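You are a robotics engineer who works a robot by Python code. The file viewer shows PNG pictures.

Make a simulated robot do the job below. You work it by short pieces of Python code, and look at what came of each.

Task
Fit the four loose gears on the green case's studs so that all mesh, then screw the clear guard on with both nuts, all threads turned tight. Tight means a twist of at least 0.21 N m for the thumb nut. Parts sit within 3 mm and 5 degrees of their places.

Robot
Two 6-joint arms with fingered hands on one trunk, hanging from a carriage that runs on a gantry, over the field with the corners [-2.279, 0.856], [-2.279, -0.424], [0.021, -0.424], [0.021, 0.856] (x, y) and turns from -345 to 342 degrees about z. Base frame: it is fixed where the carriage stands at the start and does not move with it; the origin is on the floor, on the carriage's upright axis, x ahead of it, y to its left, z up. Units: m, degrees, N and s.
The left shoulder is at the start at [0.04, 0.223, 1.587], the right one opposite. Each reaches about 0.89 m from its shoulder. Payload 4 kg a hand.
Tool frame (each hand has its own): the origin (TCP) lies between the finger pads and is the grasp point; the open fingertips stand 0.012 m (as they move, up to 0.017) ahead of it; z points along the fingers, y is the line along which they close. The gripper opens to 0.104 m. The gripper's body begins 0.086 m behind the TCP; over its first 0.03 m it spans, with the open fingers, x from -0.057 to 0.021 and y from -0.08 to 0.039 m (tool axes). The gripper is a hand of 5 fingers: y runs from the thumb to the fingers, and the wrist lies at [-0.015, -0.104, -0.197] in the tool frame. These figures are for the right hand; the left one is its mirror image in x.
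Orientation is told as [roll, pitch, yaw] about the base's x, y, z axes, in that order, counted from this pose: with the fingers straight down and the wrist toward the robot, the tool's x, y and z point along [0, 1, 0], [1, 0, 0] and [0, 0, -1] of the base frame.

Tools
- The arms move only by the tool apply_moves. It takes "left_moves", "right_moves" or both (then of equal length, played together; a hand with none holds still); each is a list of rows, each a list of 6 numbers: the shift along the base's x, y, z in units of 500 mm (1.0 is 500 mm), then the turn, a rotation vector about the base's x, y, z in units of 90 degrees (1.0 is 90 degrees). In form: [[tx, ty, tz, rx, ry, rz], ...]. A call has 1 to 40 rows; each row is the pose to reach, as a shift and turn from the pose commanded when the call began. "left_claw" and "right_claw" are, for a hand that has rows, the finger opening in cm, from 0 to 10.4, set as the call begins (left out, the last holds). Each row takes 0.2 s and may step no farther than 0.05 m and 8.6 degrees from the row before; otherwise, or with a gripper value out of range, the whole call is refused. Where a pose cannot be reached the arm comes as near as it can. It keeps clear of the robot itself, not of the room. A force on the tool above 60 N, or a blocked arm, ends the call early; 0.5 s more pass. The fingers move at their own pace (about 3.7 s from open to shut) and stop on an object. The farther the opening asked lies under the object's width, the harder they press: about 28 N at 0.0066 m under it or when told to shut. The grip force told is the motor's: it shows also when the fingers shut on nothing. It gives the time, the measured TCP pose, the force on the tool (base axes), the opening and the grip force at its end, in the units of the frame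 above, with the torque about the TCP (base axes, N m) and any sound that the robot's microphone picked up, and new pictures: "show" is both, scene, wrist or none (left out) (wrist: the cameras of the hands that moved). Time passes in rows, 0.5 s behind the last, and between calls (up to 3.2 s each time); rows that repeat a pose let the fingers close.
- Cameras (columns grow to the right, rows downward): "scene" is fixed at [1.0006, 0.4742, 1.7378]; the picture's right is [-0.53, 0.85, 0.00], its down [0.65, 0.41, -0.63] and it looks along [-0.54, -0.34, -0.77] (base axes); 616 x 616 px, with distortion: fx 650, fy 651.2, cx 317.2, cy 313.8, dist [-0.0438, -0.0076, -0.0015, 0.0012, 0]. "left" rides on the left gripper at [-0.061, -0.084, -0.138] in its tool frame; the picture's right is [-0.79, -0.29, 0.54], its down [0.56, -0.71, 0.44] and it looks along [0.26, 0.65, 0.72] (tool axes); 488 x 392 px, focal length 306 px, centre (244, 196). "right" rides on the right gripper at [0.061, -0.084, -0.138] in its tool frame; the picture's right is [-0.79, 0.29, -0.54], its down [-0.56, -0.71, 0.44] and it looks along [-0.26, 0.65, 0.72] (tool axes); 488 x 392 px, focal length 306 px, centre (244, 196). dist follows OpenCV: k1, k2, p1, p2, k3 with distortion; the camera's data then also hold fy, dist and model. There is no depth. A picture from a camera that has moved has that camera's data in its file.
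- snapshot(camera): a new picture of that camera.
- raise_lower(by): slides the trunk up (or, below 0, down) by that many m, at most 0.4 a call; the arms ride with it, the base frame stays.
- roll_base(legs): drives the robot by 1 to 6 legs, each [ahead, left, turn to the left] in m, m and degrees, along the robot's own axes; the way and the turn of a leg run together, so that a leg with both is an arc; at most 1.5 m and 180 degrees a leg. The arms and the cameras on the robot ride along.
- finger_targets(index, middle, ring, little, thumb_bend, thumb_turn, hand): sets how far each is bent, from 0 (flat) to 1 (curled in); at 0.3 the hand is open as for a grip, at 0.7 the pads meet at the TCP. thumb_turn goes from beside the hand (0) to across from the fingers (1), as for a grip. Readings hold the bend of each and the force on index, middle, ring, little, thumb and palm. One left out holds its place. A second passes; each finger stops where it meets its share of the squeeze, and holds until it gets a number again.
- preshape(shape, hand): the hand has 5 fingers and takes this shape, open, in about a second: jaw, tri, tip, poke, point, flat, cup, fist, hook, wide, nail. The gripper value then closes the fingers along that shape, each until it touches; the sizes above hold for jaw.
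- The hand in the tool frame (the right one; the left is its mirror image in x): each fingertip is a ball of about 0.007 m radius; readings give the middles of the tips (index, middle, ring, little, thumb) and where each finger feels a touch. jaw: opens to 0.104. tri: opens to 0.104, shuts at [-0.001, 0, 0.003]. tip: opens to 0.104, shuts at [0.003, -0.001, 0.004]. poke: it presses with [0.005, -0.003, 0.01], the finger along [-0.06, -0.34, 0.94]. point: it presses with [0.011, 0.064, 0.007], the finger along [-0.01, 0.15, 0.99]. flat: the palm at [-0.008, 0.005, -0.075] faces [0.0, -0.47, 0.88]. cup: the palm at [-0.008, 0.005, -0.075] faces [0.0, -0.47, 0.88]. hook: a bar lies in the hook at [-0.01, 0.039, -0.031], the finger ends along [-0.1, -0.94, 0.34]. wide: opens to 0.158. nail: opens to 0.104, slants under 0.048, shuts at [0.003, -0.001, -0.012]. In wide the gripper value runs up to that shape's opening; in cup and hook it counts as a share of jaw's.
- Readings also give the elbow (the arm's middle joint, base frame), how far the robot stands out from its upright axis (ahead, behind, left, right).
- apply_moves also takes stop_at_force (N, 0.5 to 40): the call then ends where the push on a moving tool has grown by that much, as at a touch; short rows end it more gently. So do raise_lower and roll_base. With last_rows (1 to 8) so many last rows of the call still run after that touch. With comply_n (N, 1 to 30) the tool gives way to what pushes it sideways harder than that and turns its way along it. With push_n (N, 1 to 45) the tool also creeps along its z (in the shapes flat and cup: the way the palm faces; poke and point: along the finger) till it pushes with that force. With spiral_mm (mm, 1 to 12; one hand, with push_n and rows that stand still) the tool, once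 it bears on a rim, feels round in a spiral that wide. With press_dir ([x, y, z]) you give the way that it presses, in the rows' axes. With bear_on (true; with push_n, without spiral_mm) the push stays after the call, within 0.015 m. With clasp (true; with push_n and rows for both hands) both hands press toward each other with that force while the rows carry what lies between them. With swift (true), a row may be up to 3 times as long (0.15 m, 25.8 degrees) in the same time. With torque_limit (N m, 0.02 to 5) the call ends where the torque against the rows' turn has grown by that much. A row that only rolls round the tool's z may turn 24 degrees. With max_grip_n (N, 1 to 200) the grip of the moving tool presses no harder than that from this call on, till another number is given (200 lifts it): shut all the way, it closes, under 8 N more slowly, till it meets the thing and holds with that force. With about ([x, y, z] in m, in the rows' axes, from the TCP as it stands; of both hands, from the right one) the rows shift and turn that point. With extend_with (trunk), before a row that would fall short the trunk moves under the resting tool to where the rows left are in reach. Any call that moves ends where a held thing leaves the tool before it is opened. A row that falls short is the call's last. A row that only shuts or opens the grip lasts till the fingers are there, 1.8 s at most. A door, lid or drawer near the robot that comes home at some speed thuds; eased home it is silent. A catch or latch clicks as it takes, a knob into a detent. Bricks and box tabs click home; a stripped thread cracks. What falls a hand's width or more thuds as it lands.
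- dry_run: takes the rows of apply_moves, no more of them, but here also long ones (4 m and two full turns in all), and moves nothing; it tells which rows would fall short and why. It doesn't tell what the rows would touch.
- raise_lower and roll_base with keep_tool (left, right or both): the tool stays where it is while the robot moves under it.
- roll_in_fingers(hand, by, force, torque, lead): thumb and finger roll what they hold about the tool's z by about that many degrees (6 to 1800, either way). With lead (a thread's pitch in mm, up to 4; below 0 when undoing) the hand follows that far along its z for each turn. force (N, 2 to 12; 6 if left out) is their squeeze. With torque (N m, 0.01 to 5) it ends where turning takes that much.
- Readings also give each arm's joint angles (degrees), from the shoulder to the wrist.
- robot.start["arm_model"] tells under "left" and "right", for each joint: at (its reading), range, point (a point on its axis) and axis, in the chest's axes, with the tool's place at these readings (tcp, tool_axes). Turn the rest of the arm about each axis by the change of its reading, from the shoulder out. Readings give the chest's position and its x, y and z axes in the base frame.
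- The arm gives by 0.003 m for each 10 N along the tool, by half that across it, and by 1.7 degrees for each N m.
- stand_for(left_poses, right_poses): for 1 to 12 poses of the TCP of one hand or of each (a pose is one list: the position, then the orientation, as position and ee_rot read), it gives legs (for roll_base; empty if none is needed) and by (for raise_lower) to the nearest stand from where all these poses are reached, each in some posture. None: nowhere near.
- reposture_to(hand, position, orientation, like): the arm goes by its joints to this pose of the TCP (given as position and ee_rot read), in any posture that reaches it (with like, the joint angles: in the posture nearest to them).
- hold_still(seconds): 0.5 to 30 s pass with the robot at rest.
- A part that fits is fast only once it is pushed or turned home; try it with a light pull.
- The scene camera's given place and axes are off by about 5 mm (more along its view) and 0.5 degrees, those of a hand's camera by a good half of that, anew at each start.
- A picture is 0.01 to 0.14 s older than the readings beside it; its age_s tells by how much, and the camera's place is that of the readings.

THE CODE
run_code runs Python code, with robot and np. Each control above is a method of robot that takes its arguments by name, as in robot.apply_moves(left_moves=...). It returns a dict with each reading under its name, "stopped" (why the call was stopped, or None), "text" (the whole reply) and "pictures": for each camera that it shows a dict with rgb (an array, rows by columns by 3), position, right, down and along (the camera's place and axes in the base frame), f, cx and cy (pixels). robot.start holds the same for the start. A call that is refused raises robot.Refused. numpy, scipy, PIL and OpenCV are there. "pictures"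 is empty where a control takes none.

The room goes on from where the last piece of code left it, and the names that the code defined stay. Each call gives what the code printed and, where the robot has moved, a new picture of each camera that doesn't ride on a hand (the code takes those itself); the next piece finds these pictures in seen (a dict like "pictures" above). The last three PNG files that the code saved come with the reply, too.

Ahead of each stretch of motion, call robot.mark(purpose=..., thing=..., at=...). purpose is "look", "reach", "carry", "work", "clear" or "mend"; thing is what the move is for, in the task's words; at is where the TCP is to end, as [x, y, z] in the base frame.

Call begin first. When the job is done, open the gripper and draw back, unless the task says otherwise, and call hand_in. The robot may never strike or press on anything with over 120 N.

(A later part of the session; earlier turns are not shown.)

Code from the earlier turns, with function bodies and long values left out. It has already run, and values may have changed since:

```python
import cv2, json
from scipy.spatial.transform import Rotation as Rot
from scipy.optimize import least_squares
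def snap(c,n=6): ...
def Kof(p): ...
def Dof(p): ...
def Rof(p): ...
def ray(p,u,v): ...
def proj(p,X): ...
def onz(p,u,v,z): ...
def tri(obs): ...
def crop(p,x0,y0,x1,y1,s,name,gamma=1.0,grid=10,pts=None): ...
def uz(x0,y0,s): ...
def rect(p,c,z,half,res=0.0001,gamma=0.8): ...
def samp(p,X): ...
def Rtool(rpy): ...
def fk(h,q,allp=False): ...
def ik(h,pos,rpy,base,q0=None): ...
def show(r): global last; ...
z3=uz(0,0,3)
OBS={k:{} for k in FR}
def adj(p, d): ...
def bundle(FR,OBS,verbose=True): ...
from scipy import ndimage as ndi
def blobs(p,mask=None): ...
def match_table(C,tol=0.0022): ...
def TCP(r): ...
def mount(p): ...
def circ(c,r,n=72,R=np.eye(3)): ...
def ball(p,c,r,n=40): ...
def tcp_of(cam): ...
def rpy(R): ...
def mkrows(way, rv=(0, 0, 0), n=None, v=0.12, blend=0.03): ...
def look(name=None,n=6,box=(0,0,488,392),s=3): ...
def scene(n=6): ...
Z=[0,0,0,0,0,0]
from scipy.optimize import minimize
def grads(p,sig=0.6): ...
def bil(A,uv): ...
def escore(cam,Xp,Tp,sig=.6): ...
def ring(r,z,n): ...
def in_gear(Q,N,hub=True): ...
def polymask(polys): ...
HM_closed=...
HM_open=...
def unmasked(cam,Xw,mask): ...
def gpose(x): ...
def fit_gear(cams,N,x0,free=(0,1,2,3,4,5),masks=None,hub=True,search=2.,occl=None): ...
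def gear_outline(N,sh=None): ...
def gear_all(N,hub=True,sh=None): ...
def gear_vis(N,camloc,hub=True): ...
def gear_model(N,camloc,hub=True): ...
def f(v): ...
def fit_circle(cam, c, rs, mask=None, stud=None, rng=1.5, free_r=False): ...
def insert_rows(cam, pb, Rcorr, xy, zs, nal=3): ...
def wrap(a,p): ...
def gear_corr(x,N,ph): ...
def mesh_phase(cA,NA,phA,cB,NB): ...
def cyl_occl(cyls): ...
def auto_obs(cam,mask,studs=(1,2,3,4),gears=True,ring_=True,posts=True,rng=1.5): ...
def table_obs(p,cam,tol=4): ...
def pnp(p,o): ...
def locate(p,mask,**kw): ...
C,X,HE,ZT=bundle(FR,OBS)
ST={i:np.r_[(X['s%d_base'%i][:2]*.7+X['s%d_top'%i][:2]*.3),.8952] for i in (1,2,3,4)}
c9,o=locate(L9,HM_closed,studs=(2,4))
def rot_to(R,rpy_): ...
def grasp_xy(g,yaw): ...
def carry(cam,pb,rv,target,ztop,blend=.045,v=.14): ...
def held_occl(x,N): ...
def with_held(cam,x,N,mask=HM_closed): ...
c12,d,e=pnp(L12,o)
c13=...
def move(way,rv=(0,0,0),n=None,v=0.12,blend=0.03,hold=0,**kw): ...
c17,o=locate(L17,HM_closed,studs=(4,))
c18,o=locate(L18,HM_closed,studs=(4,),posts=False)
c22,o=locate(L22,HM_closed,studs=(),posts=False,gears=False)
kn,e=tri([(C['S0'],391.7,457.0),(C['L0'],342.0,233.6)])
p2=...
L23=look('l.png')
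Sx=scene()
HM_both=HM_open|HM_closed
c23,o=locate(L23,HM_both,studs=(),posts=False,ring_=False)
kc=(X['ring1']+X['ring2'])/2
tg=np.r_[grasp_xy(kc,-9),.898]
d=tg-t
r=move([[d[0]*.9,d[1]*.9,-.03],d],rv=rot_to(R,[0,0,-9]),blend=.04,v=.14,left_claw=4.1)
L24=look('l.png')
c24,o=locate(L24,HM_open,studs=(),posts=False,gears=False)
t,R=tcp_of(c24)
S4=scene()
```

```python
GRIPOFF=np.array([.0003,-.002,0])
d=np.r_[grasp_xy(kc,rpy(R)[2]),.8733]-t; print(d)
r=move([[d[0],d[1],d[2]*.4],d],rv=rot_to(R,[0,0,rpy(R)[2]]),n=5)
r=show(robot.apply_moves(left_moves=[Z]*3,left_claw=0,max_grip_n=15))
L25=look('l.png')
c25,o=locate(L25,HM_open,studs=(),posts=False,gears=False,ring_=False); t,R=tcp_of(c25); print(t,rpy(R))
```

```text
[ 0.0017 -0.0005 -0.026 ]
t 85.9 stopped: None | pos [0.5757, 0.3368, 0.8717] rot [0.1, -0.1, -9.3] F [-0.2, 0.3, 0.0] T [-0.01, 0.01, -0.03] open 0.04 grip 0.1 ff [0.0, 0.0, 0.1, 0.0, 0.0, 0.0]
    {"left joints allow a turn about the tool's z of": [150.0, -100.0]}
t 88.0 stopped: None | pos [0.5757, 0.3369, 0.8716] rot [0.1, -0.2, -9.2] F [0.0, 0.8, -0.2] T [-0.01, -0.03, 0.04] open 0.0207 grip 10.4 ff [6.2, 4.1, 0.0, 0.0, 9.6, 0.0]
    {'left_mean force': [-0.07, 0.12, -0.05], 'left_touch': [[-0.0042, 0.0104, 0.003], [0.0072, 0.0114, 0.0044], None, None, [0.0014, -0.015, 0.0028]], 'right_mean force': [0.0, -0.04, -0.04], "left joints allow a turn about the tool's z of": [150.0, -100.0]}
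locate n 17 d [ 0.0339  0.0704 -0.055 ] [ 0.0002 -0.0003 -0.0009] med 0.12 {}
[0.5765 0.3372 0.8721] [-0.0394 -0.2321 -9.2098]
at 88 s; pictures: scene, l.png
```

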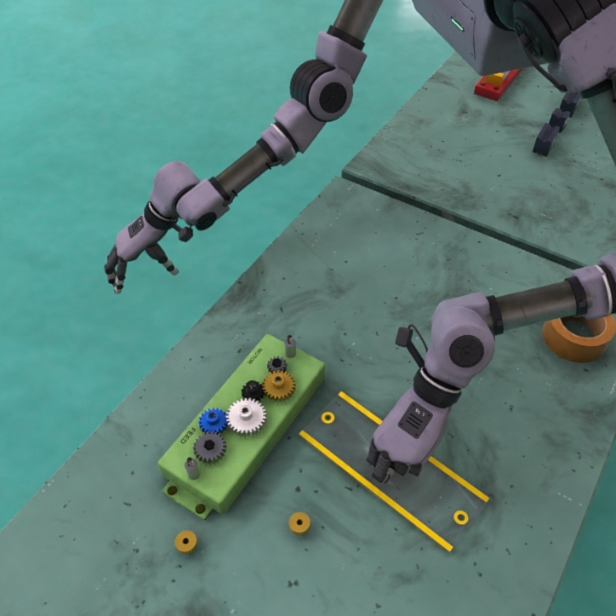

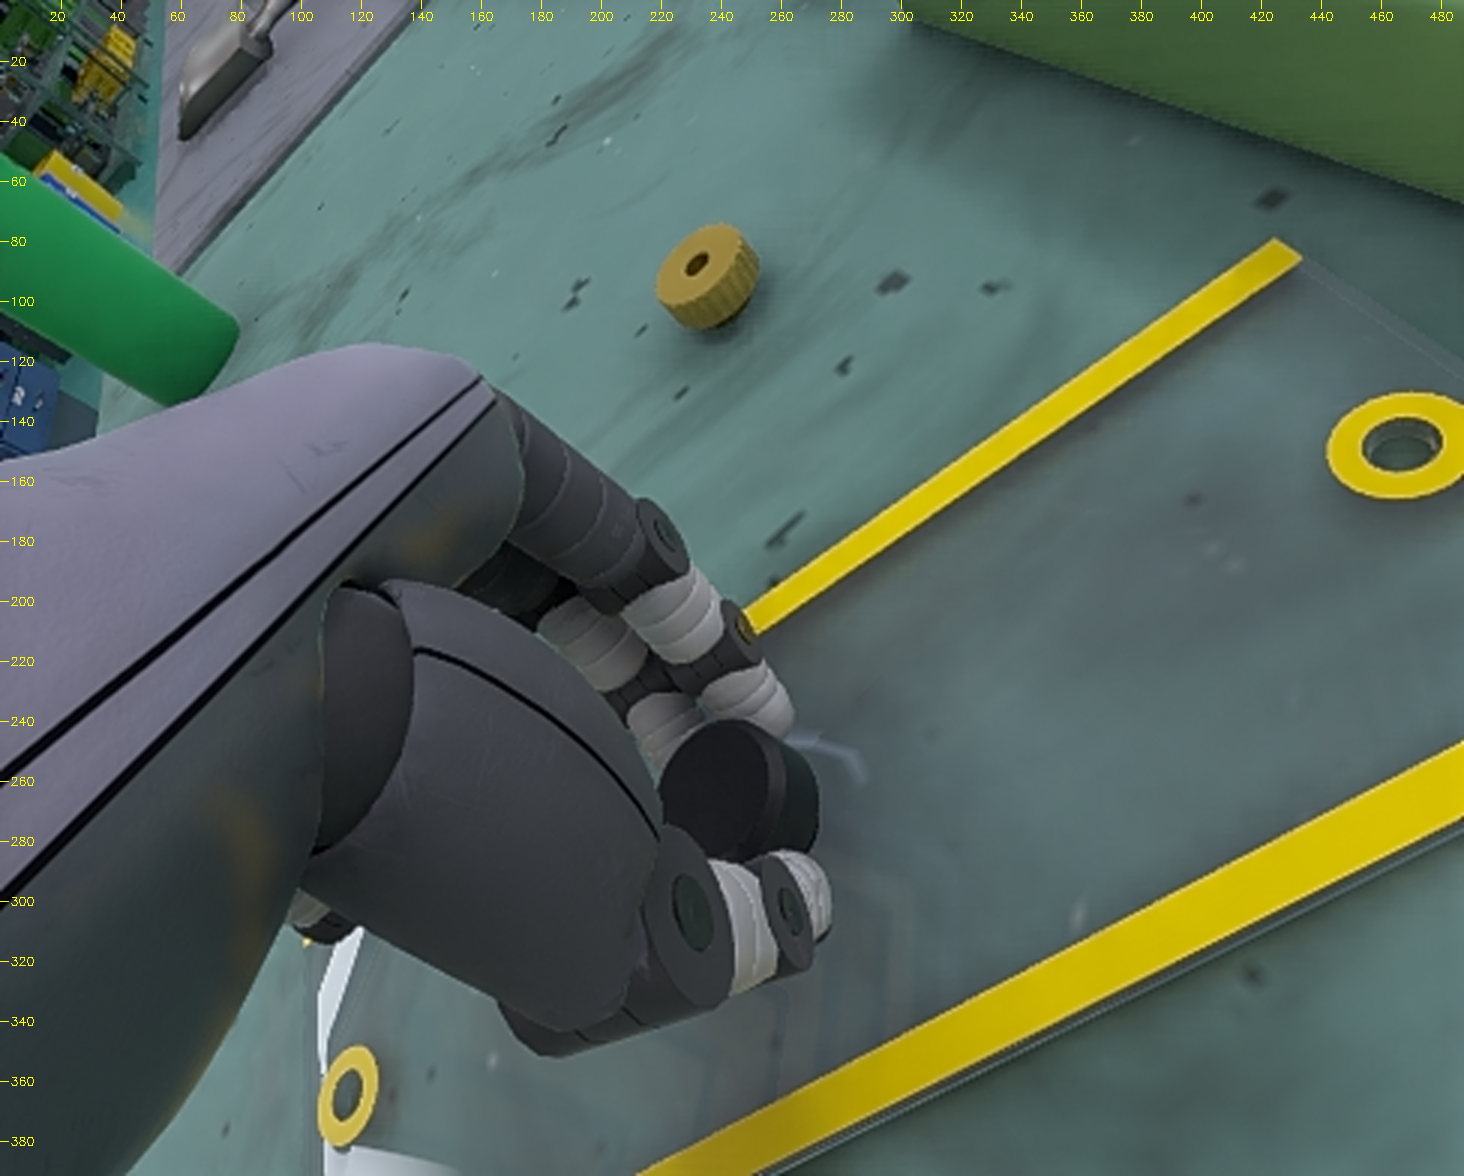

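```python
GP=np.array([42.6,50.8,139.3])
def guard_model(gp=None):
    gp=(GP if gp is None else gp)/1000; L=[]
    for sx in (1,-1):
        for r_ in (.0051,.0101):
            p_,t_=ring(r_,0,40); L.append((p_+[sx*.1241,0,0],t_))
    xs=np.linspace(-.135,.135,40)
    for sy in (1,-1):
        for y_ in gp[:2]: L.append((np.stack([xs,0*xs+sy*y_,0*xs],1),np.tile([1.,0,0],(40,1))))
        for sx in (1,-1): L.append((np.array([[sx*gp[2],sy*y_,0] for y_ in np.linspace(.044,.0495,6)]),np.tile([0,1.,0],(6,1))))
    return np.vstack([x[0] for x in L]),np.vstack([x[1] for x in L])
def pose6(x): return x[:3]/1000,Rot.from_rotvec(np.radians([x[3],x[4],0])).as_matrix()@Rot.from_euler('z',x[5],degrees=True).as_matrix()
def x6of(t,R):
    n=R[:,2]; ax=np.cross([0,0,1],n); rv=ax/(np.linalg.norm(ax)+1e-12)*np.arccos(np.clip(n[2],-1,1)); Rz=Rot.from_rotvec(rv).as_matrix().T@R
    return np.r_[t*1000,np.degrees(rv[:2]),np.degrees(np.arctan2(Rz[1,0],Rz[0,0]))]
def yellow_sdf(cam):
    a_=cam['rgbf']; y=(a_[...,0]+a_[...,1])/2-a_[...,2]; y=np.minimum(y,(a_[...,0]-a_[...,2])); U=cv2.resize(y.astype(np.float32),None,fx=3,fy=3,interpolation=cv2.INTER_CUBIC)>90
    return ((ndi.distance_transform_edt(~U)-ndi.distance_transform_edt(U))/3)[...,None]
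def fit_guard(cams,x0,masks,coarse=True):
    x=np.array(x0,float); Pp,Tt=guard_model(); SD=[yellow_sdf(c) for c in cams]
    for fs in ((6,2,.7) if coarse else ()):
        t_,R_=pose6(x); oks=[unmasked(c,Pp@R_.T+t_,m) for c,m in zip(cams,masks)]
        def res(x):
            t_,R_=pose6(x); return np.concatenate([bil(sd,proj(c,Pp[ok]@R_.T+t_))[:,0] for c,sd,ok in zip(cams,SD,oks)])
        x=x+least_squares(lambda v:res(x+v-100),np.zeros(6)+100,loss='cauchy',f_scale=fs,diff_step=1e-3).x-100
    t_,R_=pose6(x); oks=[unmasked(c,Pp@R_.T+t_,m)&(np.abs(bil(sd,proj(c,Pp@R_.T+t_))[:,0])<1.5) for c,m,sd in zip(cams,masks,SD)]
    def f(v):
        t_,R_=pose6(x+v); return -np.concatenate([escore(c,Pp[ok]@R_.T+t_,Tt[ok]@R_.T) for c,ok in zip(cams,oks)]).mean()
    s=minimize(f,np.zeros(6),method='Nelder-Mead',options=dict(initial_simplex=np.vstack([np.zeros(6),np.diag([.3,.3,.3,.15,.15,.15])]),xatol=.005,fatol=1e-6,maxfev=1200)); x=x+s.x
    t_,R_=pose6(x); return x,-s.fun,[proj(c,Pp[ok]@R_.T+t_) for c,ok in zip(cams,oks)]
xg0=np.r_[kc*1000,0,0,np.degrees(np.arctan2(*(X['ring2']-X['ring1'])[1::-1]))]
t_,R_=pose6(xg0); ok=unmasked(c24,guard_model()[0]@R_.T+t_,HM_open)
s=minimize(lambda g:-sum(escore(c,guard_model(g)[0][k]@R_.T+t_,guard_model(g)[1][k]@R_.T,1.).sum() for c,k in ((c24,ok),(C['S0'],ok|True),(C['L0'],ok|True))),GP,method='Nelder-Mead',options=dict(initial_simplex=GP+np.vstack([np.zeros(3),np.eye(3)*.4]))); GP=s.x; print(GP,xg0)
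print(fit_guard([c24],xg0,[HM_open])[:2])
xg1,s,pp=fit_guard([c25],xg0,[HM_both]); print(xg1,s)
tg_,Rg=pose6(xg1); t,R=tcp_of(c25); Gt,GR=R.T@(tg_-t),R.T@Rg
PM=X['postM_top'].copy(); PF=X['postF_top'].copy(); PF[0]=.7520; pc=(PM+PF)/2
rv=np.degrees(Rot.from_matrix(Rg.T).as_rotvec()); d=np.r_[pc[:2],.959]-tg_+(Rg.T-np.eye(3))@(t-tg_); print(d,rv)
robot.mark(purpose='carry',thing='clear guard',at=[float(t[0]+d[0]),float(t[1]+d[1]),.947])
r=move([[0,0,.06],[d[0]*.2,d[1]*.15,.113],[d[0]*.9,d[1]*.9,.115],d],rv=rv,blend=.04,n=20)
L26=look('l.png')
c26,o=locate(L26,HM_both,studs=(),posts=False,gears=False,ring_=False); t,R=tcp_of(c26); print(t,rpy(R))
Sx=scene()
xg2,s,pp=fit_guard([c26],x6of(t+R@Gt,R@GR),[HM_both]); print(xg2,s,len(pp[0]))
xs_,s,ps=fit_guard([Sx],xg2,[None]); print('scene',xs_,s,len(ps[0]))
crop(Sx,140,300,340,510,5,'s.png',.8,pts=ps[0])
```

```text
[ 42.7927  51.3218 139.3874] [572.4003 339.4694 854.5903   0.       0.      81.1728]
(array([572.4159, 339.4533, 854.5119,  -0.0081,  -0.0484,  81.1911]), np.float64(2.8363164649542214))
[572.3621 339.8745 854.6224  -0.0007  -0.0741  81.0521] 2.805919541384766
[ 0.0495 -0.2254  0.1044] [  0.053    0.0608 -81.0521]
Traceback (most recent call last):
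  File "code44", line 41, in <module>
    r=move([[0,0,.06],[d[0]*.2,d[1]*.15,.113],[d[0]*.9,d[1]*.9,.115],d],rv=rv,blend=.04,n=20)
  File "code33", line 5, in move
    if not tx.startswith('every row is in reach'): raise RuntimeError('dry run: '+tx)
                                                   ^^^^^^^^^^^^^^^^^^^^^^^^^^^^^^^^^^
RuntimeError: dry run: left hand would fall short: row 6, 7, 8, 9, 10, 12, 13, 14, 15, 16, 17, 18, 19, 20 (row 6: the arm can't take that pose from this posture; short by 0.013 m and 3.0 degrees; another posture of the arm reaches the last pose; with extend_with the robot looks for a place from which the rows are in reach)
left fingertips at the last pose, as now bent (base frame): [[0.618, 0.098, 0.972], [0.635, 0.097, 0.972], [0.652, 0.119, 1.04], [0.667, 0.122, 1.044], [0.625, 0.133, 0.973]]
at 88 s; pictures: scene
```

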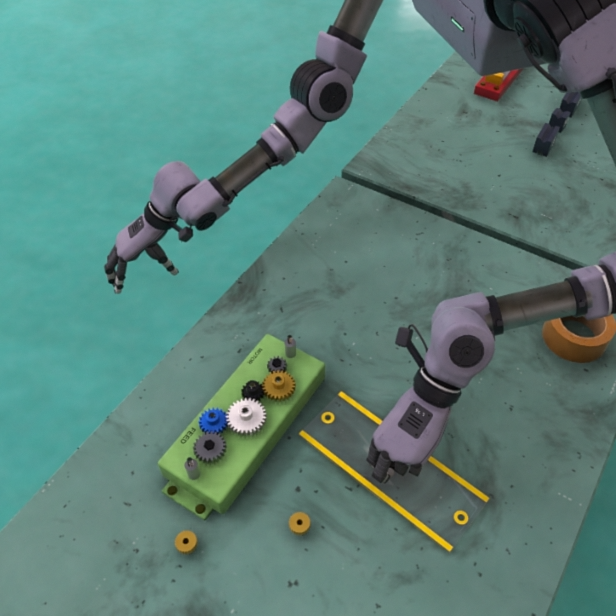

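```python
base=(.0195,.1712,-38,1.378)
rows=np.array(mkrows([[.004,0,.03],[.05,-.015,.105],[d[0]+.005,d[1]*.85,.115],d],rv=rv,blend=.04,n=20))
s_=np.clip((np.arange(1,21)-4)/16,0,1); s_=.5*s_+.5*(3*s_**2-2*s_**3); rows[:,3:]=s_[:,None]*rv/90
q=last['left_joint angles']
obs_=[(PM,.009,.9394),(PF,.009,.9394),(ST[1],.026,.921),(ST[3],.03,.921),(X['nutB'],.015,.866)]+[(np.array([x_,.172]),0,.894) for x_ in np.arange(.49,.77,.01)]
for rw in rows:
    p=t+rw[:3]*.5; yaw=rpy(R)[2]+rw[5]*90; q,e,_=ik('left',p,[0,0,yaw],base,q); a_=np.radians(yaw+90.26); cl=[]
    for c,r_,z in obs_:
        dd=c[:2]-p[:2]; u=abs(dd@[np.cos(a_),np.sin(a_)])-.145; v=abs(dd@[-np.sin(a_),np.cos(a_)])-.056
        cl.append(np.hypot(max(0,np.hypot(max(u,0),max(v,0))-r_),max(0,p[2]-.0227-z)))
    print(p,round(yaw),q,e,round(min(cl),3))
print(robot.dry_run(left_moves=rows.tolist())['text'])
```

```text
[0.5768 0.3372 0.8744] -9 [-31.  40.   0. 112.   3. -52.  58.] 0.0 0.013
[0.5777 0.3372 0.8809] -9 [-32.  41.   0. 113.   3. -53.  59.] 0.0 0.013
[0.5793 0.337  0.8912] -9 [-33.  44.   0. 115.   4. -54.  61.] 0.0 0.013
[0.584  0.3358 0.9042] -9 [-33.  47.   0. 116.   5. -55.  63.] 0.0 0.012
[0.5914 0.3336 0.919 ] -12 [-35.  53.   0. 118.   8. -53.  64.] 0.0 0.009
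[0.6008 0.3305 0.9353] -16 [-38.  61.   0. 118.  11. -49.  68.] 0.0 0.019
[0.6116 0.3261 0.9528] -21 [-46.  77.   0. 117.   9. -40.  83.] 1.3 0.023
[0.6213 0.3143 0.9688] -26 [-42.  78.   0. 118.  15. -39.  74.] 4.9 0.027
[0.6267 0.2937 0.9778] -31 [-43.  83.   0. 117.  17. -34.  73.] 0.0 0.034
[0.6278 0.2699 0.98  ] -37 [-52.  97.   0. 113.   3. -24.  95.] 0.0 0.036
[0.6284 0.2461 0.9814] -43 [-56. 106.   0. 109. -12. -17. 113.] 0.0 0.032
[0.629  0.2227 0.9827] -50 [-58. 118.   0.  99. -59.  -8. 167.] 0.0 0.023
[0.6296 0.2003 0.984 ] -56 [-59. 124.   0.  98. -64. -10. 172.] 9.8 0.022
[0.6301 0.1794 0.9851] -62 [-61. 129.   0.  99. -64. -13. 172.] 19.8 0.023
[0.6302 0.1603 0.9854] -68 [-62. 134.   0.  98. -65. -15. 172.] 29.2 0.023
[0.6298 0.1436 0.9846] -74 [-63. 138.   0.  98. -66. -17. 172.] 37.7 0.022
[0.6286 0.1301 0.9821] -79 [-64. 141.   0.  97. -68. -19. 172.] 44.9 0.02
[0.6272 0.1202 0.9791] -83 [-65. 144.   0.  97. -70. -21. 172.] 50.8 0.017
[0.6263 0.1139 0.9771] -87 [-66. 145.   0.  96. -72. -21. 172.] 55.6 0.015
[0.626  0.1117 0.9764] -90 [-66. 146.   0.  96. -74. -22. 172.] 59.4 0.014
left hand would fall short: row 7, 8, 12, 13, 14, 15, 16, 17, 18, 19, 20 (row 7: the arm can't take that pose from this posture; short by 0.006 m and 1.0 degrees; another posture of the arm reaches the last pose; with extend_with the robot looks for a place from which the rows are in reach)
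left fingertips at the last pose, as now bent (base frame): [[0.618, 0.098, 0.972], [0.635, 0.097, 0.972], [0.652, 0.119, 1.04], [0.667, 0.122, 1.044], [0.625, 0.133, 0.973]]
at 88 s; pictures: scene
```

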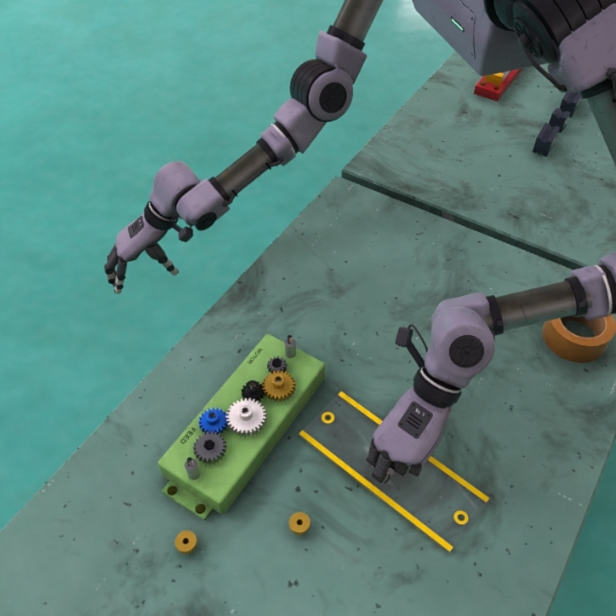

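```python
def evalrows(rows):
    q=last['left_joint angles']
    for rw in rows:
        p=t+rw[:3]*.5; yaw=rpy(R)[2]+rw[5]*90; q,e,_=ik('left',p,[0,0,yaw],base,q); a_=np.radians(yaw+90.26); cl=[]
        for c,r_,z in obs_:
            dd=c[:2]-p[:2]; u=abs(dd@[np.cos(a_),np.sin(a_)])-.141; v=abs(dd@[-np.sin(a_),np.cos(a_)])-.056
            cl.append(np.hypot(max(0,np.hypot(max(u,0),max(v,0))-r_),max(0,p[2]-.0227-z)))
        print(p,round(yaw),q,e,round(min(cl),3))
    print(robot.dry_run(left_moves=rows.tolist())['text'])
obs_[2]=(ST[1],.01,.921); obs_[3]=(ST[3],.01,.921); obs_+=[(ST[1],.026,.906),(ST[3],.03,.906)]
n=24
rows=np.array(mkrows([[-.012,0,.065],[-.016,-.06,.113],[0,-.17,.116],d],rv=rv,blend=.04,n=n))
s_=np.clip((np.arange(1,n+1)-10)/(n-10),0,1); s_=.4*s_+.6*(3*s_**2-2*s_**3); rows[:,3:]=s_[:,None]*rv/90
evalrows(rows)
```

```text
[0.5762 0.3372 0.8737] -9 [-31.  40.   0. 112.   3. -52.  57.] 0.0 0.017
[0.5753 0.3372 0.8782] -9 [-32.  41.   0. 113.   3. -52.  58.] 0.0 0.017
[0.574  0.3372 0.8856] -9 [-33.  42.   0. 115.   3. -53.  60.] 0.0 0.017
[0.5722 0.3372 0.8953] -9 [-34.  45.   0. 116.   3. -54.  62.] 0.0 0.018
[0.57   0.337  0.9073] -9 [-36.  48.   0. 119.   3. -55.  66.] 0.0 0.017
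[0.5676 0.3351 0.921 ] -9 [-39.  52.   0. 121.   4. -55.  70.] 0.0 0.016
[0.5654 0.3293 0.9355] -9 [-40.  55.   0. 124.   4. -57.  73.] 0.0 0.021
[0.5636 0.3195 0.9493] -9 [-39.  56.   0. 126.   5. -60.  73.] 0.0 0.024
[0.5624 0.3062 0.9618] -9 [-35.  52.   0. 129.   6. -65.  69.] 0.0 0.023
[0.562  0.2903 0.9723] -9 [-30.  46.   0. 130.   7. -71.  62.] 0.0 0.029
[0.5626 0.2724 0.9801] -12 [-25.  41.   0. 131.   8. -75.  54.] 0.0 0.023
[0.5642 0.2531 0.9848] -17 [-21.  37.   0. 131.   9. -77.  45.] 0.0 0.023
[0.5668 0.2334 0.9863] -22 [-17.  33.   0. 130.  11. -77.  37.] 0.0 0.024
[0.5697 0.214  0.9868] -28 [-13.  30.   0. 129.  14. -78.  28.] 0.0 0.025
[0.5729 0.1952 0.9871] -35 [-10.  29.   0. 127.  18. -78.  20.] 0.0 0.025
[0.5781 0.1777 0.9868] -42 [ -7.  28.   0. 125.  23. -78.  12.] 0.0 0.025
[0.5852 0.1622 0.9857] -50 [ -3.  27.   0. 123.  28. -79.   4.] 0.0 0.024
[0.5936 0.1489 0.984 ] -57 [  0.  27.   0. 119.  34. -79.  -4.] 0.0 0.022
[0.6024 0.1381 0.982 ] -65 [  4.  28.   0. 115.  39. -80. -13.] 0.0 0.02
[0.6104 0.1292 0.9801] -71 [  7.  27.   0. 111.  44. -81. -20.] 0.0 0.018
[0.6169 0.1218 0.9786] -78 [ 10.  27.   0. 108.  48. -83. -28.] 0.0 0.016
[0.6218 0.1163 0.9774] -83 [ 13.  27.   0. 104.  51. -85. -34.] 0.0 0.015
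[0.6249 0.1129 0.9767] -87 [ 15.  26.   0. 102.  53. -87. -38.] 0.0 0.015
[0.626  0.1117 0.9764] -90 [ 16.  26.   0. 100.  54. -89. -42.] 0.0 0.014
every row is in reach
left fingertips at the last pose, as now bent (base frame): [[0.618, 0.098, 0.972], [0.635, 0.097, 0.972], [0.652, 0.119, 1.04], [0.667, 0.122, 1.044], [0.625, 0.133, 0.973]]
at 88 s; pictures: scene
```

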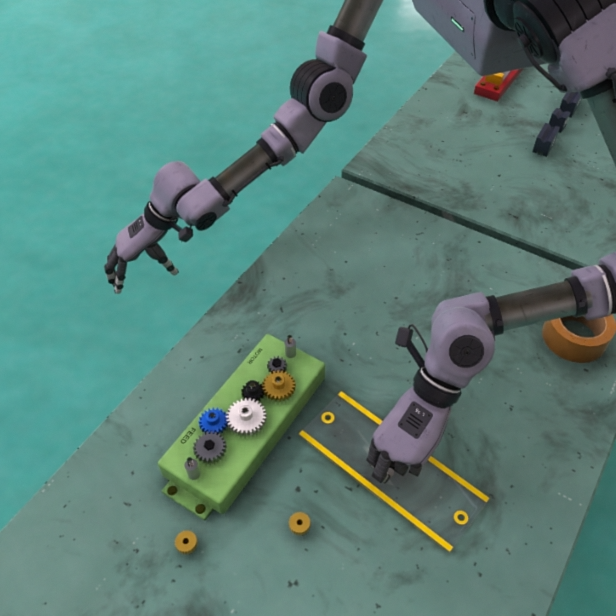

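```python
r=show(robot.apply_moves(left_moves=rows.tolist()))
L26=look('l.png')
c26,o=locate(L26,HM_both,studs=(),posts=False,gears=False,ring_=False); t,R=tcp_of(c26); print(t,rpy(R))
Sx=scene()
xg2,s,pp=fit_guard([c26],x6of(t+R@Gt,R@GR),[HM_both]); print(xg2,s,len(pp[0]))
xs_,s,ps=fit_guard([Sx],xg2,[None]); print('scene',xs_,s,len(ps[0]))
crop(Sx,140,300,340,510,5,'s.png',.8,pts=ps[0])
```

```text
t 93.3 stopped: None | pos [0.6256, 0.1134, 0.9763] rot [0.1, 0.4, -90.0] F [0.2, 0.2, -1.7] T [0.0, -0.01, -0.04] open 0.0184 grip 14.9 ff [8.2, 6.2, 0.0, 0.0, 13.5, 0.1]
    {'left_touch': [[-0.0046, 0.0122, 0.0038], [0.0067, 0.0125, 0.0034], None, None, [0.0003, -0.0145, 0.0026]], "left joints allow a turn about the tool's z of": [40.0, -160.0]}
locate n 8 d [ 0.1478  0.0822 -0.0115] [ 0.0013 -0.0026  0.001 ] med 0.135 {}
[0.6235 0.1118 0.9771] [ -0.0863   0.1045 -90.107 ]
[625.5692 116.0758 959.2138   0.0813  -1.142   -0.1555] 2.2067217812487736 229
scene [661.9977  90.0913 900.5404   4.3415 -39.148   16.4269] 1.5655682405704314 182
at 93 s; pictures: scene, l.png, s.png
```

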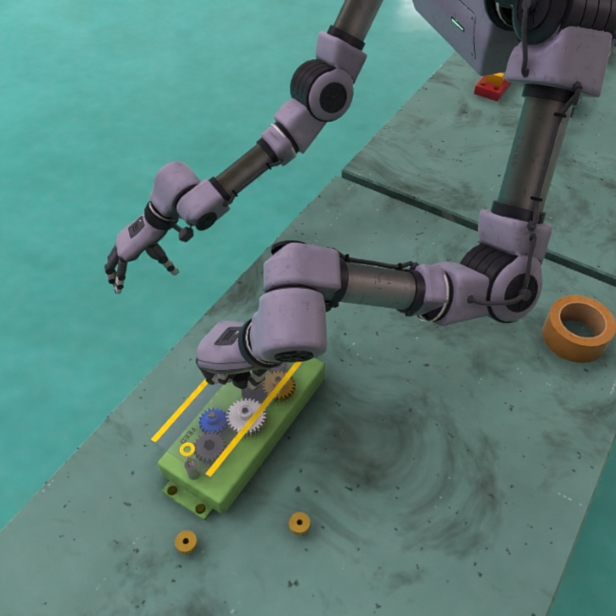

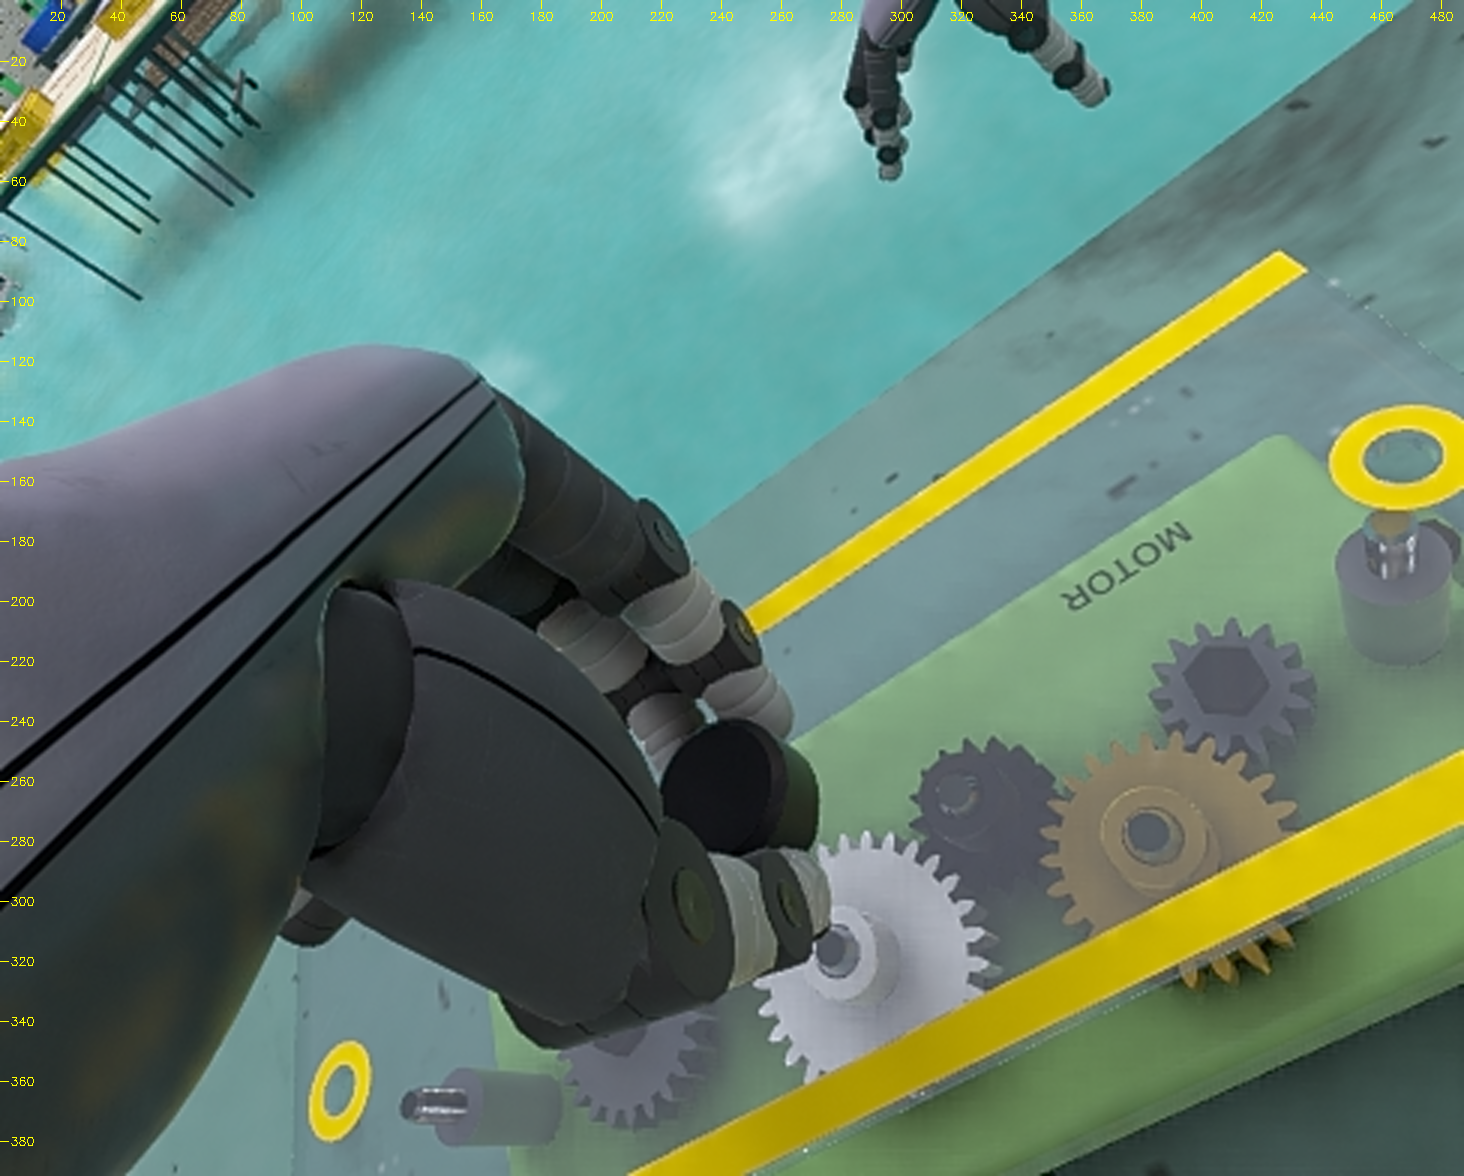

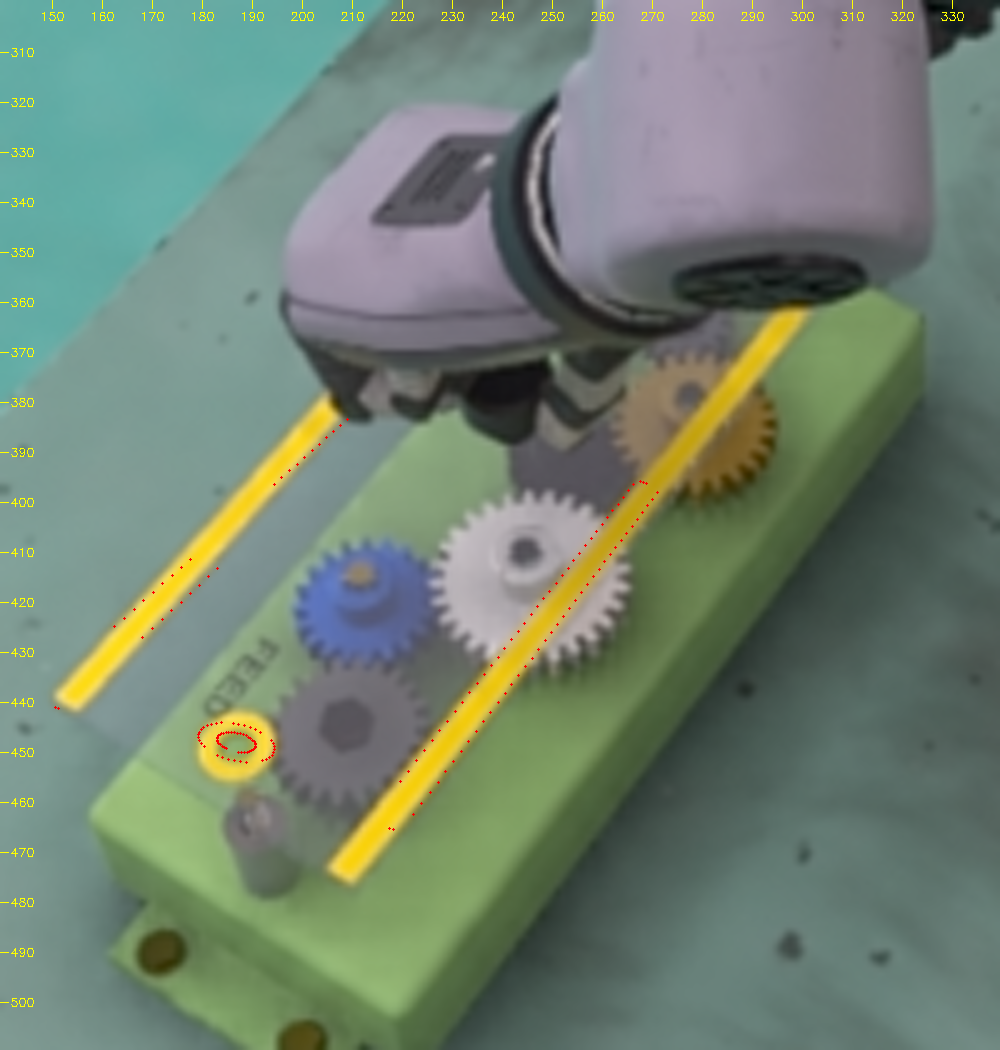

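```python
def post_model(cam,c,z0=.8942,z1=.9242,top=True):
    d=cam['position'][:2]-c[:2]; d/=np.linalg.norm(d); n_=np.array([-d[1],d[0]]); L=[]
    p_,t_=ring(.009,z1,48); L.append((p_,t_))
    p_,t_=ring(.009,z0,48); k=p_[:,:2]@d>0; L.append((p_[k],t_[k]))
    for s in (1,-1): L.append((np.array([np.r_[s*.009*n_,z] for z in np.linspace(z0,z1,16)]),np.tile([0,0,1.],(16,1))))
    Pp=np.vstack([x[0] for x in L])+np.r_[c[:2],0]; Tt=np.vstack([x[1] for x in L]); k=~cyl_occl([(c,.0048,z1,.94)])(cam,Pp)
    return Pp[k],Tt[k]
def fit_shift(cam,Pp,Tt,mask,rng=2.):
    ok=unmasked(cam,Pp,mask); Pp,Tt=Pp[ok],Tt[ok]
    f=lambda v:-escore(cam,Pp+np.r_[v,0]/1000,Tt).mean()
    gs=np.arange(-rng,rng+.01,.33); v=min([np.array([i,j]) for i in gs for j in gs],key=f)
    s=minimize(f,v,method='Nelder-Mead',options=dict(initial_simplex=v+np.vstack([np.zeros(2),np.eye(2)*.2]),xatol=.005)); return s.x,-s.fun
# post places from the earlier views
for nm,c,views in (('M',PM,[C['L2'],C['L3'],C['L4'],C['L7'],c9,C['S0']]),('F',PF,[C['L0'],C['L7'],c12,c13,c17,c18,C['S0']])):
    def f(v):
        sc=0
        for cam in views:
            Pp,Tt=post_model(cam,c,.8942,.9242); Pp=Pp.copy(); Pp[:,2]+=np.interp(Pp[:,2],[.8942,.9242],v[2:]/1000); ok=unmasked(cam,Pp,None); sc+=escore(cam,Pp[ok]+np.r_[v[:2],0]/1000,Tt[ok]).mean()
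        return -sc
    s=minimize(f,np.zeros(4),method='Nelder-Mead',options=dict(initial_simplex=np.vstack([np.zeros(4),np.eye(4)*.3]),xatol=.01)); print(nm,c,s.x)
    X['post%s_ax'%nm]=np.r_[c[:2]+s.x[:2]/1000,.915]
def ymask(cam): return ndi.binary_dilation(cv2.resize(yellow_sdf(cam)[...,0],(cam['rgb'].shape[1],cam['rgb'].shape[0]),interpolation=cv2.INTER_AREA)<0,iterations=3)
def pnp(p,o,sp=.003):
    Xs=np.array([X[k] for k in o]); uv=np.array([o[k] for k in o])
    def res(d):
        e=(proj(adj(p,HE+d),Xs)-uv)/.15; n=np.linalg.norm(e,axis=1,keepdims=True)+1e-9
        return np.r_[d[:3]/np.radians(.12),d[3:]/sp,(e/n*np.sqrt(4*np.log1p(n*n/4))).ravel()]
    def res0(d): return np.r_[d[:3]/np.radians(.12),d[3:]/sp,((proj(adj(p,HE+d),Xs)-uv)/.3).ravel()]
    d=least_squares(res0,np.zeros(6),x_scale=.001,loss='soft_l1').x; d=least_squares(res,d,x_scale=.001).x
    cam=adj(p,HE+d); return cam,d,dict(zip(o,np.linalg.norm(proj(cam,Xs)-uv,axis=1).round(2).tolist()))
X['g3']=np.r_[ST[3][:2],.9053]
def locate_guard_view(p,cam):
    m=HM_both|ymask(cam); o=table_obs(p,cam,2.5)
    for nm in 'MF':
        v,s=fit_shift(cam,*post_model(cam,X['post%s_ax'%nm]),m); o['post%s_ax'%nm]=tuple(proj(cam,X['post%s_ax'%nm]+np.r_[v,0]/1000)[0]); print(nm,v,s)
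    for k,N,p_,hub in (('motor',14,0,False),('g1',24,6.9,True),('g3',28,-1.3,True)):
        y,s,_=fit_gear([cam],N,np.r_[X[k]*1000,0,0,p_],free=(0,1,5),masks=[m],hub=hub,search=1.4); o[k]=tuple(proj(cam,y[:3]/1000)[0]); print(k,y[:2]-X[k][:2]*1000,y[5])
    cam,d,e=pnp(p,o); print(np.degrees(d[:3]),d[3:],e); return cam,o
c26,o26=locate_guard_view(L26,c26)
xg2,s,pp=fit_guard([c26],xg2,[HM_both]); print(xg2,s,len(pp[0]))
xj,s,pj=fit_guard([c26,Sx],xg2,[HM_both,None],coarse=False); print('joint',xj,s)
t_,R_=pose6(xj); print('holes',t_+R_@[-.1241,0,-.0045],t_+R_@[.1241,0,-.0045],X['postM_ax'],X['postF_ax'])
crop(L26,0,0,488,392,3,'l.png',.8,grid=0,pts=np.vstack([pj[0]]+[proj(c26,post_model(c26,X['post%s_ax'%nm])[0]) for nm in 'MF']))
crop(Sx,140,380,260,490,7,'s.png',.8,pts=pj[1])
```

```text
M [0.504  0.1162 0.9394] [ 0.1151  0.0077 -0.865  -0.8321]
F [0.752  0.1163 0.9384] [ 0.0899  0.4356 -0.3401 -0.8578]
M [0.4267 0.9941] 0.9424613086835223
F [-0.5475  0.6517] 0.938757915847228
motor [0.3515 0.5341] 0.06582906253267976
g1 [0.526  0.8119] 6.770099323046446
g3 [0.6708 0.9104] -1.236329901060143
[-0.1805  0.0992  0.076 ] [ 0.0014 -0.0047  0.0015] {'t_-1_157': 0.04, 't_-1_159': 0.11, 't_-1_43': 0.06, 't_-1_50': 0.1, 't_-1_60': 0.04, 't_-1_84': 0.08, 't_1_148': 0.09, 't_1_149': 0.11, 'postM_ax': 0.26, 'postF_ax': 0.57, 'motor': 0.39, 'g1': 0.06, 'g3': 0.54}
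[624.9676 115.1714 959.409    0.3748  -1.2822  -0.0527] 2.2096968065486267 228
joint [624.9833 115.2043 959.41     0.4077  -1.265   -0.04  ] 2.0231780490828184
holes [0.501  0.1153 0.9522] [0.7492 0.1151 0.9577] [0.5041 0.1162 0.915 ] [0.7521 0.1167 0.915 ]
at 93 s; pictures: l.png, s.png
```

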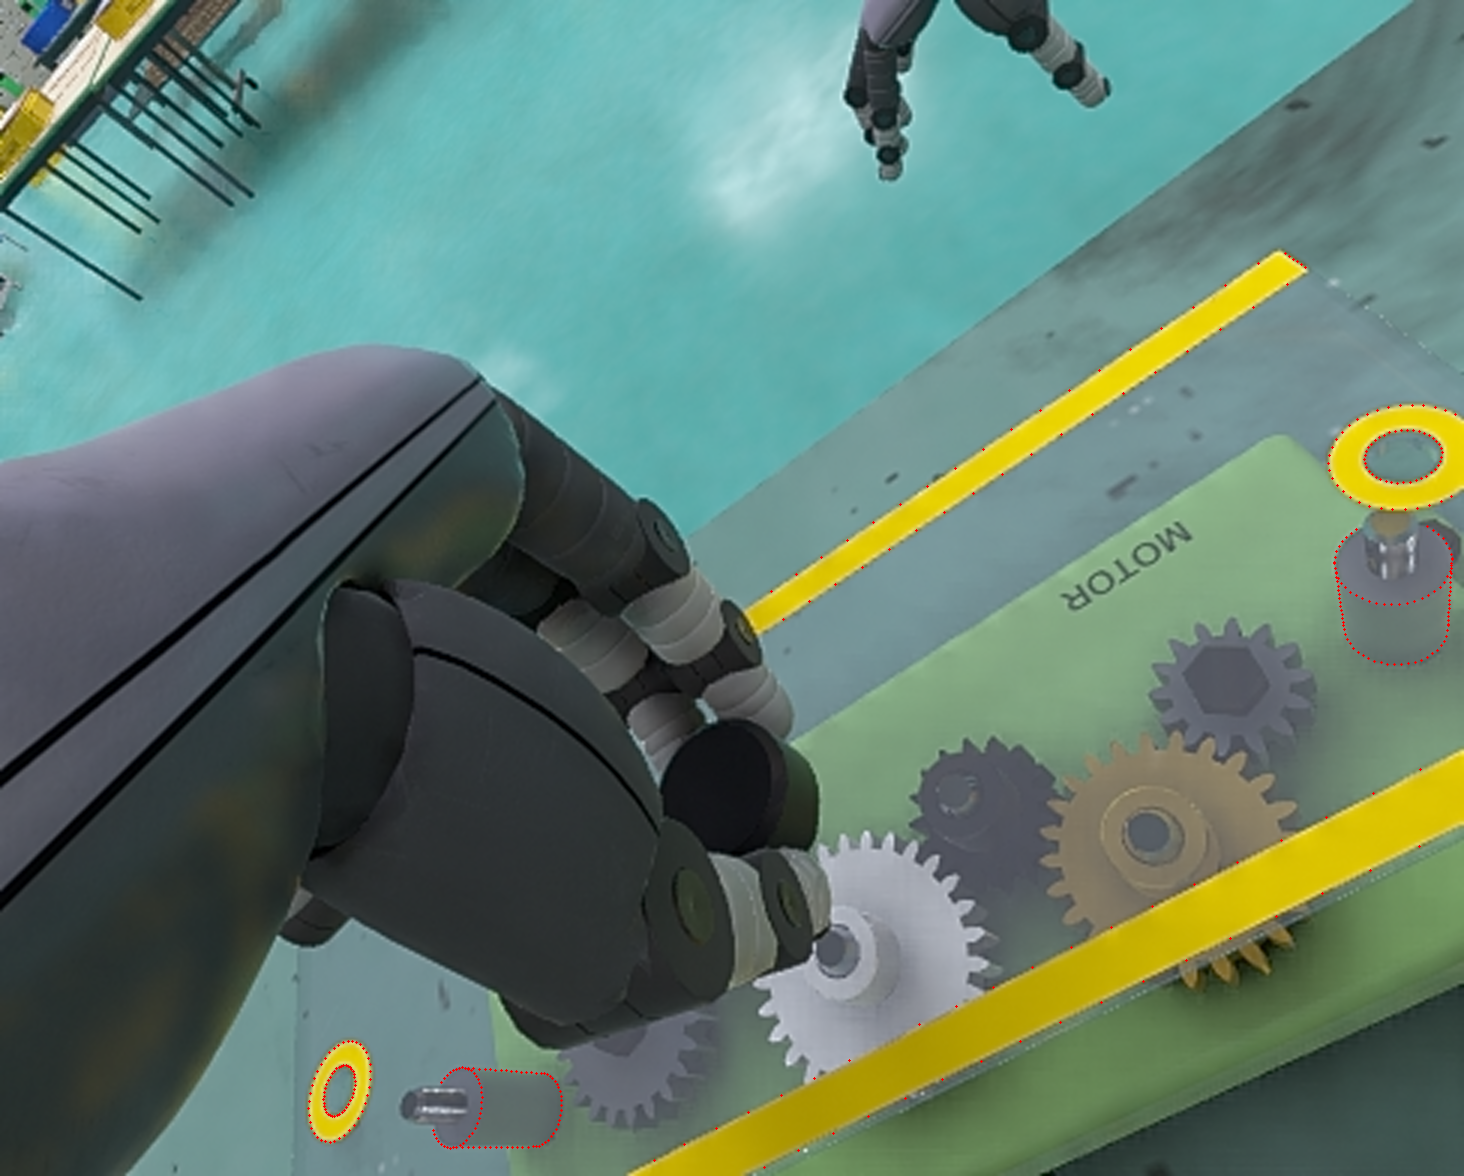

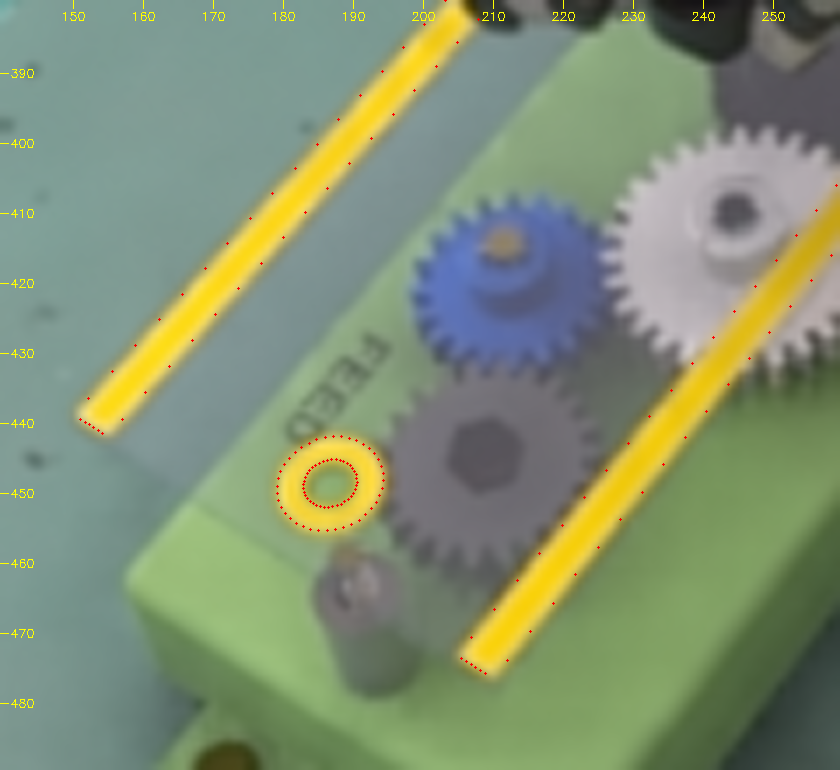

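```python
PM=np.r_[X['postM_ax'][:2],.9394]; PF=np.array([.7521,.1166,.9394]); pc=(PM+PF)/2
def guard_corr(x):
    t_,R_=pose6(x); Rt=Rot.from_euler('z',np.degrees(np.arctan2(PF[1]-PM[1],PF[0]-PM[0])),degrees=True).as_matrix()
    return t_+R_@[0,0,-.0045],np.degrees(Rot.from_matrix(Rt@R_.T).as_rotvec())
def guard_measure(cprev,pprev,xprev):
    p=look(); dprev=np.r_[Rot.from_matrix(Rof(pprev).T@Rof(cprev)).as_rotvec(),Rof(pprev).T@(cprev['position']-pprev['position'])]
    c,o=locate_guard_view(p,adj(p,dprev)); t0,R0_=tcp_of(cprev); t1,R1=tcp_of(c); tg_,Rg=pose6(xprev)
    x,s,pp=fit_guard([c],x6of(t1+R1@R0_.T@(tg_-t0),R1@R0_.T@Rg),[HM_both]); t_,R_=pose6(x)
    print('guard',x,s,'holes',t_+R_@[-.1241,0,-.0045],t_+R_@[.1241,0,-.0045]); return p,c,x
pb,rv=guard_corr(xj)
r=show(robot.apply_moves(left_moves=insert_rows(c26,pb,rv,pc[:2],[.953,.9485,.9445,.943],nal=3)))
L27,c27,xg3=guard_measure(c26,L26,xj)
pb,rv=guard_corr(xg3); print(pb,rv)
if np.linalg.norm(pb[:2]-pc[:2])<.002 and np.abs(rv).max()<1:
    zs=[pb[2]-.0007,.9405,.9394,.9383,.937,.935,.932,.929,.9265,.925,.924,.9232,.9226]
    r=show(robot.apply_moves(left_moves=insert_rows(c27,pb,rv,pc[:2],zs,nal=1),stop_at_force=6))
    L28,c28,xg4=guard_measure(c27,L27,xg3); crop(L28,0,0,488,392,3,'l.png',.8,grid=0)
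```

```text
t 94.4 stopped: None | pos [0.6294, 0.1156, 0.9656] rot [-0.9, -0.4, -90.1] F [0.5, -0.5, -2.4] T [-0.01, 0.02, 0.02] open 0.0185 grip 14.8 ff [8.1, 6.9, 0.1, 0.0, 14.0, 0.1]
    {'left_touch': [[-0.003, 0.0128, 0.0041], [0.0071, 0.012, 0.0042], None, None, [0.0023, -0.0151, 0.0024]], "left joints allow a turn about the tool's z of": [40.0, -160.0]}
M [1.1872 2.517 ] 0.9065525503063301
F [0.9668 2.3069] 1.0422565250248055
motor [1.0739 2.1044] 0.08430026421620503
g1 [1.1184 2.2998] 6.80086239720667
g3 [1.4375 2.4758] -1.2570641827395954
[-0.0322  0.0988  0.0322] [ 0.0015 -0.0064  0.0025] {'t_-1_157': 0.15, 't_-1_50': 0.17, 'postM_ax': 0.44, 'postF_ax': 0.24, 'motor': 0.36, 'g1': 0.02, 'g3': 0.55}
guard [627.9335 116.011  947.8622   0.194   -0.2738  -0.9952] 2.2393674749825854 holes [0.5039 0.1182 0.9428] [0.752  0.1139 0.9439]
[0.628  0.116  0.9434] [-0.1966  0.2719  1.0921]
at 94 s; pictures: scene
```

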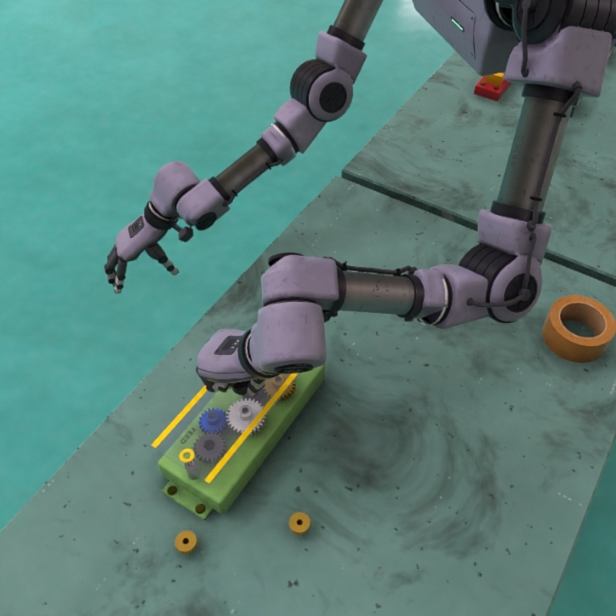

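```python
L27b,c27b,xg3b=guard_measure(c27,L27,xg3)
for c,x in ((c25,xg1),(c26,xj),(c27,xg3),(c27b,xg3b)):
    t,R=tcp_of(c); tg_,Rg=pose6(x); print(R.T@(tg_-t),np.degrees(Rot.from_matrix(R.T@Rg@GR.T).as_rotvec()),t,rpy(R))
print(L27['read'],L27b['read'])
Sx=scene(); xj2,s,pj=fit_guard([c27b,Sx],xg3b,[HM_both,None],coarse=False); print(xj2,s)
crop(L27b,0,0,488,392,3,'l.png',.8,grid=0,pts=np.vstack([pj[0]]+[proj(c27b,post_model(c27b,X['post%s_ax'%nm])[0]) for nm in 'MF']))
crop(Sx,140,380,260,490,7,'s.png',.8,pts=pj[1])
```

```text
M [-0.0071  0.2361] 0.872387761601993
F [-0.1775 -0.0368] 1.0224334396913566
motor [-0.0999 -0.2098] 0.06096280271122522
g1 [-0.0027  0.0094] 6.758289301405642
g3 [0.3416 0.1464] -1.266469105304001
[-0.0443  0.1828 -0.0192] [ 0.0011 -0.0064  0.0025] {'t_-1_157': 0.13, 't_-1_159': 0.15, 't_-1_50': 0.1, 't_-1_84': 0.12, 't_-1_93': 0.07, 't_1_150': 0.08, 'postM_ax': 0.35, 'postF_ax': 0.35, 'motor': 0.39, 'g1': 0.01, 'g3': 0.59}
guard [628.0091 116.0125 947.8618   0.2631  -0.181   -0.9902] 2.231205197546618 holes [0.5039 0.1182 0.943 ] [0.7521 0.1139 0.9437]
[ 0.002  -0.0046  0.0174] [0. 0. 0.] [0.5765 0.3372 0.8721] [-0.0394 -0.2321 -9.2098]
[ 0.0021 -0.0043  0.0179] [-0.1433  1.1603  0.2997] [0.6228 0.1108 0.9773] [  0.0537   0.3956 -89.9995]
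[ 0.0025 -0.0043  0.0177] [0.2042 1.0477 1.2764] [0.6257 0.1118 0.9656] [ -0.8302  -0.1562 -89.9798]
[ 0.0025 -0.0043  0.0177] [0.2299 1.0438 1.2769] [0.6258 0.1117 0.9656] [ -0.9192  -0.1129 -89.9737]
{'stopped': None, 'text': 'taken', 'taken': ''} {'stopped': None, 'text': 'taken', 'taken': ''}
[628.0547 116.0422 947.8726   0.298   -0.1487  -0.9919] 2.0270225831063797
at 94 s; pictures: l.png, s.png
```

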